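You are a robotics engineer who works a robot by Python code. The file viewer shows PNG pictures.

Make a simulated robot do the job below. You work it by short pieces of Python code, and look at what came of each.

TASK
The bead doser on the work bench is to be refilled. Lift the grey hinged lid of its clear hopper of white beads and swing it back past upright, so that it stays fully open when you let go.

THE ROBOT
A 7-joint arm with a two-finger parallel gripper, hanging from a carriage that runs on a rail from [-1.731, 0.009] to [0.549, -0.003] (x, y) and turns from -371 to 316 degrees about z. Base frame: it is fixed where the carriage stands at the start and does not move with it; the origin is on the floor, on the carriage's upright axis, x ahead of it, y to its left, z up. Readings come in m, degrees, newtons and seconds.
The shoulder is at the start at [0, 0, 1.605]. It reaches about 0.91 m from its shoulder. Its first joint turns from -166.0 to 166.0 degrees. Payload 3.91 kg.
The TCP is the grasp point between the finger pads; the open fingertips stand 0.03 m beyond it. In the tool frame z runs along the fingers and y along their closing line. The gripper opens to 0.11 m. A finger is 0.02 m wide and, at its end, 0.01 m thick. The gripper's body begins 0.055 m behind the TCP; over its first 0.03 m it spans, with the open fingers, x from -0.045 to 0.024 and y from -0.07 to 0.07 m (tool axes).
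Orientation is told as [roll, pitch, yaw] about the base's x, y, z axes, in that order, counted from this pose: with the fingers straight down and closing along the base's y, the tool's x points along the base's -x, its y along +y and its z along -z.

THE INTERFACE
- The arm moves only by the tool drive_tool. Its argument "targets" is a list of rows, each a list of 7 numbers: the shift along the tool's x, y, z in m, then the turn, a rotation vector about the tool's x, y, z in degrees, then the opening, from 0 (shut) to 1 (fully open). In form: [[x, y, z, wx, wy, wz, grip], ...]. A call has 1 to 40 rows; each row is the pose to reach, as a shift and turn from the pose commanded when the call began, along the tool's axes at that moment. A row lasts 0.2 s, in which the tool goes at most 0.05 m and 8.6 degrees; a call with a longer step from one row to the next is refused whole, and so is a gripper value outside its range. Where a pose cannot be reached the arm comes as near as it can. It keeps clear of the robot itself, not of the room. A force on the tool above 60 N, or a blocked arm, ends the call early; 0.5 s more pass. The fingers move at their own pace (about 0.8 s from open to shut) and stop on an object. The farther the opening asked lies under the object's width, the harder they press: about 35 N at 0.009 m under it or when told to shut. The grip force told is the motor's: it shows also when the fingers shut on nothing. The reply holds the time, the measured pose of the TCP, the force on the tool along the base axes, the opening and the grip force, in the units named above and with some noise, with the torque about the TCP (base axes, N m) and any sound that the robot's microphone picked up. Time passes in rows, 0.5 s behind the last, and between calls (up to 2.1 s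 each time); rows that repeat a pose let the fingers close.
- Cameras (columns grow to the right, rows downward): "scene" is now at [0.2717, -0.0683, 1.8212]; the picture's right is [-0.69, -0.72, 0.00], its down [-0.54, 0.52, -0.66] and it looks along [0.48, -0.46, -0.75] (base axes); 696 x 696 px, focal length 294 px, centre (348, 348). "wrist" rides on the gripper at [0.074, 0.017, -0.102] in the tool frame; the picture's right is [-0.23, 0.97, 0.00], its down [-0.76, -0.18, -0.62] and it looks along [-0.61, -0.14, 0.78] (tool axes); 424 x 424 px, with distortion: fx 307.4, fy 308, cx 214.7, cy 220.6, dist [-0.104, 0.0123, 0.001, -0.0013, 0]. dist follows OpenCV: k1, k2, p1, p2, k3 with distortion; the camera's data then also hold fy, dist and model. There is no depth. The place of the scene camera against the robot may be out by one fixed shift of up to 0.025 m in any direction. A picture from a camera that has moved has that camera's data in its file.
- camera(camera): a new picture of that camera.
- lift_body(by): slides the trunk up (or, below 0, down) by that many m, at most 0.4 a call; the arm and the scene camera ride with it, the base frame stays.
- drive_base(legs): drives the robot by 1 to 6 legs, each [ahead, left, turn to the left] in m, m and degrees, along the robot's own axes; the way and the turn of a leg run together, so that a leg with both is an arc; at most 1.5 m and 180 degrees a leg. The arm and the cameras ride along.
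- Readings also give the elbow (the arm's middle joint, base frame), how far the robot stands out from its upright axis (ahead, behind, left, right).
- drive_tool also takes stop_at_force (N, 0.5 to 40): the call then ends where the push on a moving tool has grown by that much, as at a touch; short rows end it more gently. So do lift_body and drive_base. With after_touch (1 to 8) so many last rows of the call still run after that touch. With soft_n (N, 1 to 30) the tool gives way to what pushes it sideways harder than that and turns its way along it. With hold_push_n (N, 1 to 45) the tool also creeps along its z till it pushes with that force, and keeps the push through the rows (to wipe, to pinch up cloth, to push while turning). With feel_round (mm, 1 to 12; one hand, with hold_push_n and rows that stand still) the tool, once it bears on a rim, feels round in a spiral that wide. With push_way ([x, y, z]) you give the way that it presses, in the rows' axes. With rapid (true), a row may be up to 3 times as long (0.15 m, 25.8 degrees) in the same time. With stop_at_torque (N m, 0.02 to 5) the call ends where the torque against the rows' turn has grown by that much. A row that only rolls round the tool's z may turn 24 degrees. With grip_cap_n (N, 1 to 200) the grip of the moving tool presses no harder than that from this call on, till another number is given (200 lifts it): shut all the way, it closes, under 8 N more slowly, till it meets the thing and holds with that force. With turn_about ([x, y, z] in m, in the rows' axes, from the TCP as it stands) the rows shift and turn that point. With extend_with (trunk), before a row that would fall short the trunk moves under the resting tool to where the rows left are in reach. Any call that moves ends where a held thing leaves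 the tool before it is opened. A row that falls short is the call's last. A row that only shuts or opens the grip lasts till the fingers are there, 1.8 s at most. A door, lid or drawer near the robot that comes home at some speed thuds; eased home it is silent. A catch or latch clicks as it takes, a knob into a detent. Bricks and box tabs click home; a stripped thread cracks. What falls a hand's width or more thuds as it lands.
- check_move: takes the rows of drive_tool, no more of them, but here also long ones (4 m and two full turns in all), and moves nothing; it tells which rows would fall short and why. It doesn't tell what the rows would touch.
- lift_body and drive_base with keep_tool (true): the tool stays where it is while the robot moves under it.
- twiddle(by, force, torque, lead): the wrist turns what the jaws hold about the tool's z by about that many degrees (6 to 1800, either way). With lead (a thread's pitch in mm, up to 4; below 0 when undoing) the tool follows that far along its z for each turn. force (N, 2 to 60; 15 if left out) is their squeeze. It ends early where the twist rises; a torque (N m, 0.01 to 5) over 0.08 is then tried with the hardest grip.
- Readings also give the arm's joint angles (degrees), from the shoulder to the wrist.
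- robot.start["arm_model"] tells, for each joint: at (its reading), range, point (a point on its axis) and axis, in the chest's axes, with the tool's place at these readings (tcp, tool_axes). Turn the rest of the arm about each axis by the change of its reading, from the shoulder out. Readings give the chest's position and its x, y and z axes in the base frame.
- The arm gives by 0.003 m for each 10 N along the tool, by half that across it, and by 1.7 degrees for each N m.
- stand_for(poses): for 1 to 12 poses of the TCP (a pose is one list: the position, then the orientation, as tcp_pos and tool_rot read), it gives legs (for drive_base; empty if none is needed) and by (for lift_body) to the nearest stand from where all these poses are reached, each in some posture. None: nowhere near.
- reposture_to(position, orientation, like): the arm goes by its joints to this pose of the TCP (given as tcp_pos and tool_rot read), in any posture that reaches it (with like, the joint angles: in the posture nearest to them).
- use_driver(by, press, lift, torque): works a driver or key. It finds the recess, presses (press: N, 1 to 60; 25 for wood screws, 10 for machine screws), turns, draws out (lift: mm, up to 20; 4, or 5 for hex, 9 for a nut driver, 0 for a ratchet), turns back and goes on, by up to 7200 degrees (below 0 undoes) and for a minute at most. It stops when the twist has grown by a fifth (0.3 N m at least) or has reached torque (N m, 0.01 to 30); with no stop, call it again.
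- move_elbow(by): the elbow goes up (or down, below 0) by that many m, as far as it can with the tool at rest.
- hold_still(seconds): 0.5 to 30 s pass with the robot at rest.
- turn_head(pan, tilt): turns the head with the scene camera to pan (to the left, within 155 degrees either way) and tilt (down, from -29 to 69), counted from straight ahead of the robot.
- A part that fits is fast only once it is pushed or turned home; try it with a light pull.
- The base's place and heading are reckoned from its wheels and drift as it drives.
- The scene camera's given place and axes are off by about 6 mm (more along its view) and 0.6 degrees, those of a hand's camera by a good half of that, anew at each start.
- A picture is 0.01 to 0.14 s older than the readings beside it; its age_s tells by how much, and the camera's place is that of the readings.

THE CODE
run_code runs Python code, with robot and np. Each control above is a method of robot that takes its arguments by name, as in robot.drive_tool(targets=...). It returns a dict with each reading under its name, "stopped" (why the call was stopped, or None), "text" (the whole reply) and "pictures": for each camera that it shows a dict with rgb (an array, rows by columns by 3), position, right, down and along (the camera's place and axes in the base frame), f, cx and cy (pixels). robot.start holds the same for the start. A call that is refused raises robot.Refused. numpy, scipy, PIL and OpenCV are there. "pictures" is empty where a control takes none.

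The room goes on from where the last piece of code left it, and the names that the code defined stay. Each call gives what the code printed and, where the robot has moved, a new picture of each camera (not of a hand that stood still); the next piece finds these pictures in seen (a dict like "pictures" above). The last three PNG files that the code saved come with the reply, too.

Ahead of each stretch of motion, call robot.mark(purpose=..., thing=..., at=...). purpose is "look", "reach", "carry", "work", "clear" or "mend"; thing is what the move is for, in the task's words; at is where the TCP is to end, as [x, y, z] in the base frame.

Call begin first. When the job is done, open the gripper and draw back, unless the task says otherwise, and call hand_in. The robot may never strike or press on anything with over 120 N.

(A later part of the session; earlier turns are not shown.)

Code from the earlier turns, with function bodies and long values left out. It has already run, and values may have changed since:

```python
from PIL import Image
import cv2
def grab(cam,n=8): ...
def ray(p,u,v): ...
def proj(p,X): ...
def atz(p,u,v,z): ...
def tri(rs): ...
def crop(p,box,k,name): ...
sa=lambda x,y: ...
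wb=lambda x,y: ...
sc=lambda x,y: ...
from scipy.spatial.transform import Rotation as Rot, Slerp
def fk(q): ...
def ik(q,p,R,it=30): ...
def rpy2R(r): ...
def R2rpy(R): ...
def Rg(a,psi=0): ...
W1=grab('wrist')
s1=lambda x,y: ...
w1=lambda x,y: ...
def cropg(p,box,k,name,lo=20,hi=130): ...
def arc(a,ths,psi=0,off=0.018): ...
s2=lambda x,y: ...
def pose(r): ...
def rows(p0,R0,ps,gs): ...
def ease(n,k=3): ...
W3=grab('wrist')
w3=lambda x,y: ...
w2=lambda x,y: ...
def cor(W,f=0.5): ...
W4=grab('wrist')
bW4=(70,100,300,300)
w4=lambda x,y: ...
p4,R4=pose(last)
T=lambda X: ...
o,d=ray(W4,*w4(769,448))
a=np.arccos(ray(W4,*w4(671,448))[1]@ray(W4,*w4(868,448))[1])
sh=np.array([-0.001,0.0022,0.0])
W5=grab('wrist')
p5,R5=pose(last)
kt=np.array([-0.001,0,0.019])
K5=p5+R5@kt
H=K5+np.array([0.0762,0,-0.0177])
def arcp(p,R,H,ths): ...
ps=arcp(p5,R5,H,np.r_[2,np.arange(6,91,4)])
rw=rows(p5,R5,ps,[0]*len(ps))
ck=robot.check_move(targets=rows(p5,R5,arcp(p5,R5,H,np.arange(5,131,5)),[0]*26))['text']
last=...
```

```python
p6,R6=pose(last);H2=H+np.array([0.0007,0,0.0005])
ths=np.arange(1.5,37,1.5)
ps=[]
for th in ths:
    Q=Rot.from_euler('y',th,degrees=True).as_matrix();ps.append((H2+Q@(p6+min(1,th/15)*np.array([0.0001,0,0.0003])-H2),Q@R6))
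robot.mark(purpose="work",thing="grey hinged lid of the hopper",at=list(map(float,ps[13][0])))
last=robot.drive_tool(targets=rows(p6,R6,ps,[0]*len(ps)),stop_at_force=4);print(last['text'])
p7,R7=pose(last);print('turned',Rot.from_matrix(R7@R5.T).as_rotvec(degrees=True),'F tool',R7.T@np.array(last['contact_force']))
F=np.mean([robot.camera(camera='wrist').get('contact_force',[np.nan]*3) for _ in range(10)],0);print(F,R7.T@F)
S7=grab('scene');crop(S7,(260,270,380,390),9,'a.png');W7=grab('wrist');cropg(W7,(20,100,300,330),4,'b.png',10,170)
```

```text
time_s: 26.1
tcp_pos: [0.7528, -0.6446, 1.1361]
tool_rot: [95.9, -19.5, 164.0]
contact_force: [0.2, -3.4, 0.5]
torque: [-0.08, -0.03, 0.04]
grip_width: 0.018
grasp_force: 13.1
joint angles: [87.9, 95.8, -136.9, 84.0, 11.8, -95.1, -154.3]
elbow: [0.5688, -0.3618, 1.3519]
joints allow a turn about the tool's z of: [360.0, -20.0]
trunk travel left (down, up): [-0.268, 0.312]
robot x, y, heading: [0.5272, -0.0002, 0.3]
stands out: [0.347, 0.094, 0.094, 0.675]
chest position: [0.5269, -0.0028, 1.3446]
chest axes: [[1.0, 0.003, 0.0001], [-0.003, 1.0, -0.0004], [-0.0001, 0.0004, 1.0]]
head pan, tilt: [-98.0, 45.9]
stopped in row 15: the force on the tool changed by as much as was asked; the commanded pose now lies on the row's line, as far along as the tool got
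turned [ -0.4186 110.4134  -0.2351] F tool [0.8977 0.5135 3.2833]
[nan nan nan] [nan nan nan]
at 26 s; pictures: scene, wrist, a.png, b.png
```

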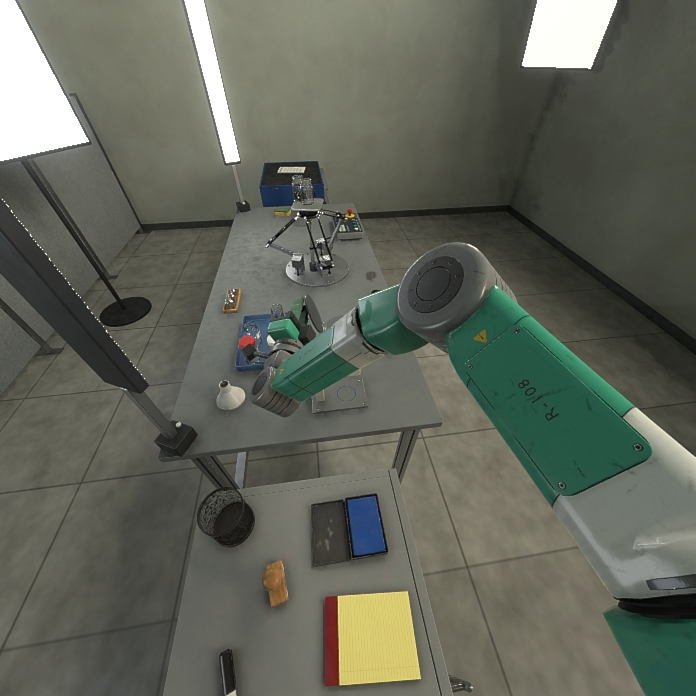

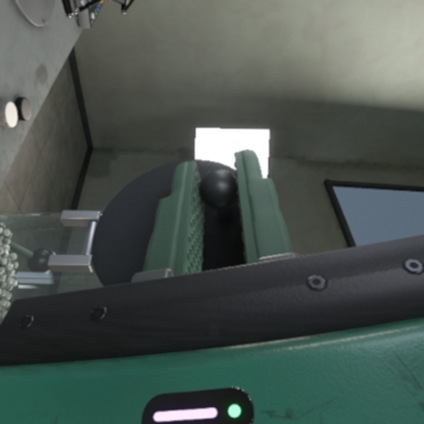

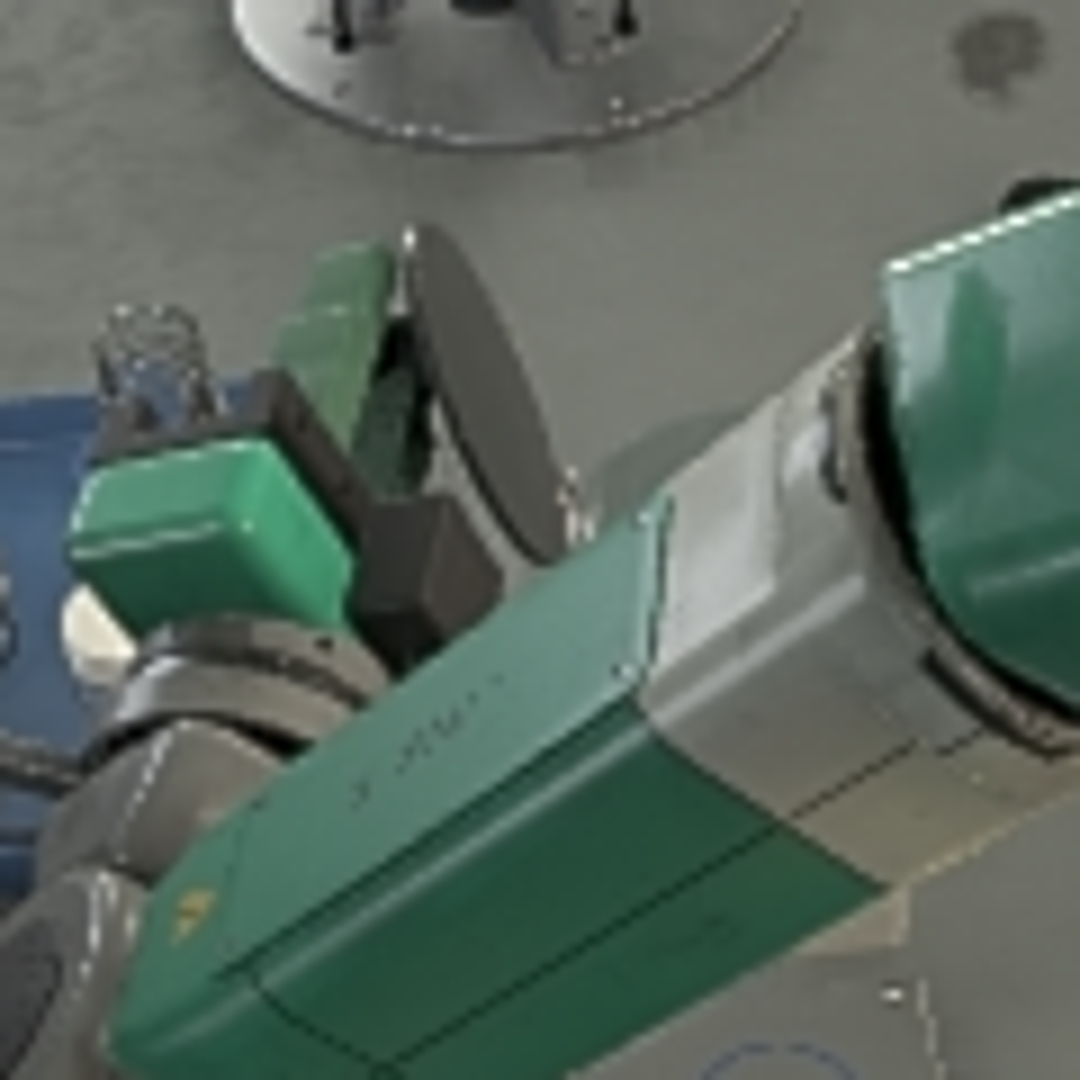

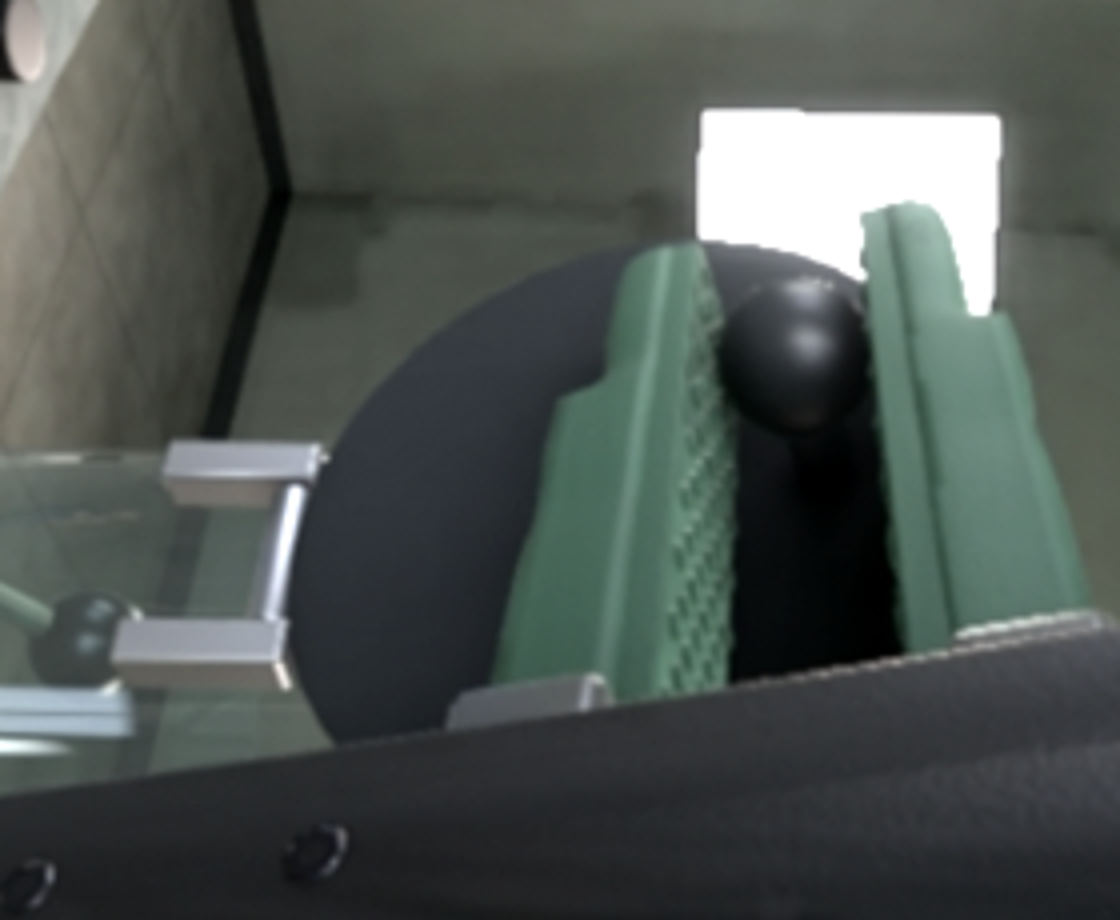

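```python
ps=arcp(p7,R7,H2,np.arange(1.0,21,1.0))
robot.mark(purpose="work",thing="grey hinged lid of the hopper",at=list(map(float,ps[4][0])))
last=robot.drive_tool(targets=rows(p7,R7,ps,[0]*len(ps)),stop_at_force=4);print(last['text'])
p8,R8=pose(last);th=Rot.from_matrix(R8@R5.T).as_rotvec(degrees=True)
rr=p8+R8@kt-H2;rr[1]=0;rr/=np.linalg.norm(rr);tt=np.cross([0,1,0],rr);F=np.array(last['contact_force'])
print('turned',th,'radial',F@rr,'tangent',F@tt)
W8=grab('wrist');cropg(W8,(20,100,300,330),4,'b.png',10,170)
```

```text
time_s: 27.0
tcp_pos: [0.7524, -0.6446, 1.1362]
tool_rot: [96.5, -20.9, 163.8]
contact_force: [0.9, -2.6, 1.8]
torque: [-0.01, 0.13, -0.02]
grip_width: 0.018
grasp_force: 12.9
joint angles: [87.7, 95.9, -137.5, 83.9, 11.7, -95.3, -155.2]
elbow: [0.567, -0.3611, 1.3569]
joints allow a turn about the tool's z of: [360.0, -20.0]
trunk travel left (down, up): [-0.268, 0.312]
robot x, y, heading: [0.5272, -0.0002, 0.3]
stands out: [0.346, 0.094, 0.094, 0.675]
chest position: [0.5269, -0.0029, 1.3446]
chest axes: [[1.0, 0.003, 0.0001], [-0.003, 1.0, -0.0005], [-0.0001, 0.0005, 1.0]]
head pan, tilt: [-98.0, 45.9]
stopped in row 2: the force on the tool changed by as much as was asked; the commanded pose now lies on the row's line, as far along as the tool got
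turned [ -0.5332 111.9144  -0.3737] radial 2.003685733185822 tangent -0.187732476219738
at 27 s; pictures: scene, wrist, b.png
```

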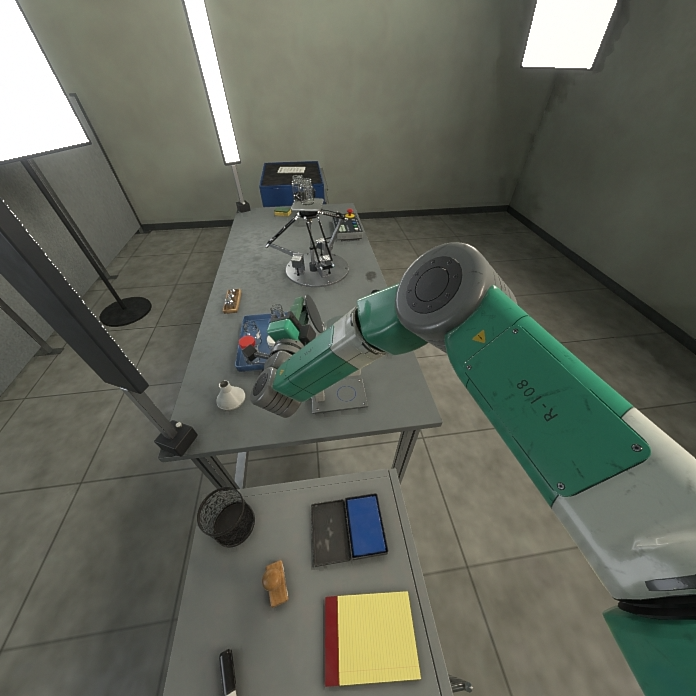

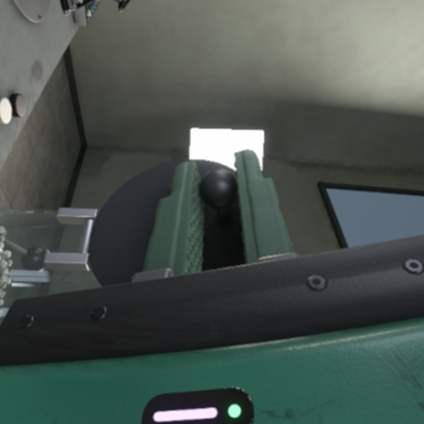

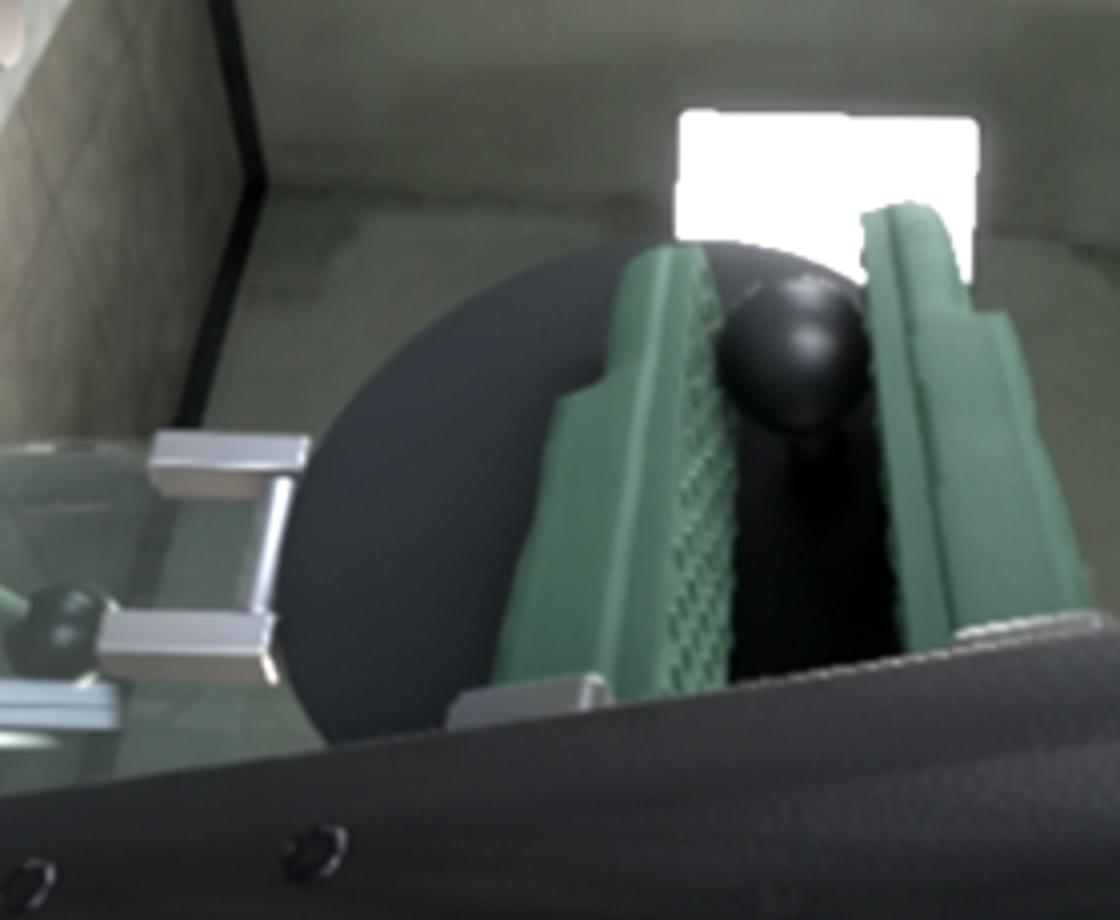

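```python
ds=[0,0,0.008,0.025,0.05,0.08,0.11,0.13,0.14];ups=[0,0,0,0,0.002,0.01,0.022,0.033,0.04];gs=[0.3,0.38,0.38,0.38,0.45,0.65,0.85,1,1]
ps=[(p8-d*R8[:,2]+np.array([0,0,u]),R8) for d,u in zip(ds,ups)]
rw=rows(p8,R8,ps,gs);ck=robot.check_move(targets=rw)['text'];print(ck)
if 'every row' in ck:
    robot.mark(purpose="clear",thing="grey hinged lid of the hopper",at=list(map(float,ps[-1][0])))
    last=robot.drive_tool(targets=rw);print(last['text'])
    S9=grab('scene');W9=grab('wrist');crop(S9,(270,270,400,420),7,'a.png')
    im=cv2.resize(W9['rgb'],None,fx=2.5,fy=2.5,interpolation=cv2.INTER_CUBIC)
    Hm=np.array([0.7035,-0.662,1.070]);t=np.linspace(0,2*np.pi,40)
    C=np.c_[0.6555+0.046*np.cos(t),-0.662+0.046*np.sin(t),np.full(40,1.071)]
    for th,col in ((90,(255,0,0)),(110,(0,255,0))):
        for u in proj(cor(W9),Hm+Rot.from_euler('y',th,degrees=True).apply(C-Hm)): cv2.circle(im,tuple(int(v) for v in (u+.5)*2.5),2,col,-1)
    Image.fromarray(im).save('b.png')
```

```text
every row is in reach
time_s: 29.8
tcp_pos: [0.785, -0.5105, 1.1604]
tool_rot: [96.4, -20.9, 164.2]
contact_force: [0.2, 0.2, -0.1]
torque: [-0.02, 0.01, 0.0]
grip_width: 0.1101
grasp_force: 0.1
joint angles: [81.0, 103.2, -138.4, 106.0, 23.3, -114.8, -148.2]
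elbow: [0.6098, -0.3475, 1.3996]
joints allow a turn about the tool's z of: [320.0, -30.0]
trunk travel left (down, up): [-0.268, 0.312]
robot x, y, heading: [0.5272, -0.0002, 0.3]
stands out: [0.379, 0.094, 0.094, 0.54]
chest position: [0.5275, -0.0025, 1.3467]
chest axes: [[1.0, 0.0029, 0.0], [-0.0029, 1.0, 0.0], [0.0, 0.0, 1.0]]
head pan, tilt: [-98.0, 45.9]
at 30 s; pictures: scene, wrist, a.png, b.png
```

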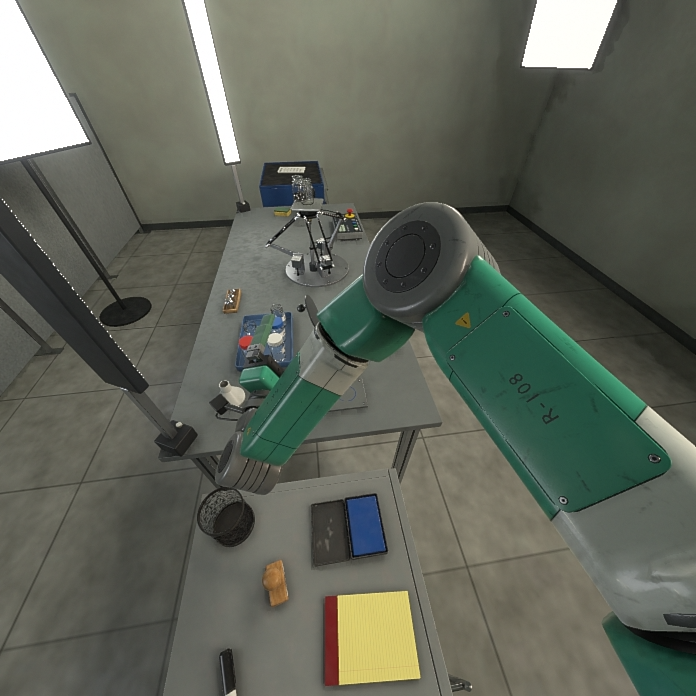

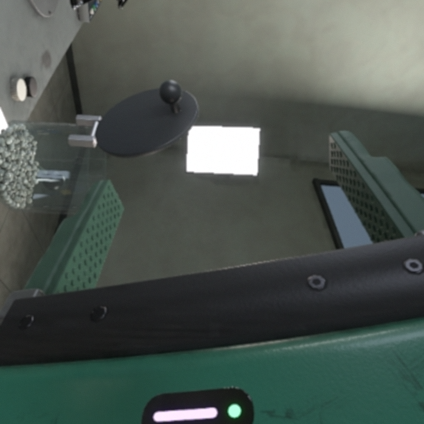

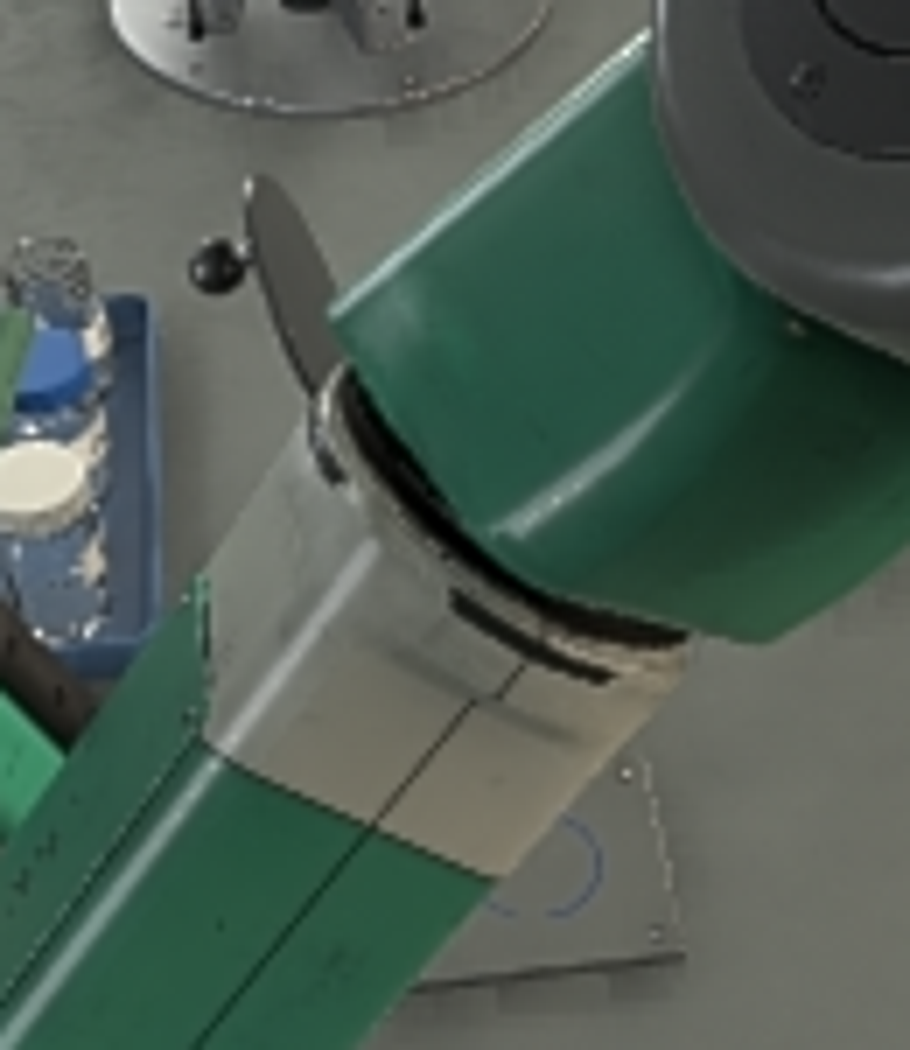

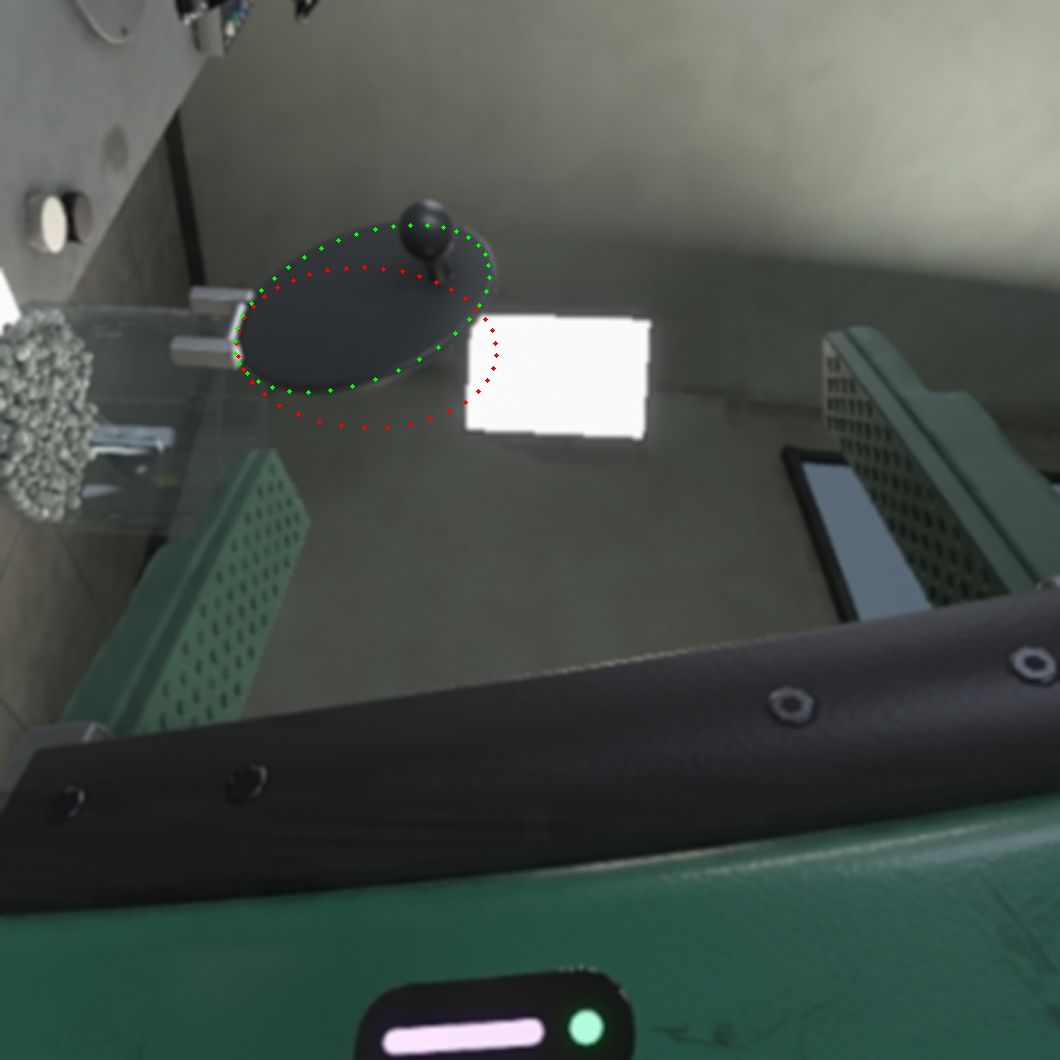

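Request:
hand_in()

```text
Handed in.
```

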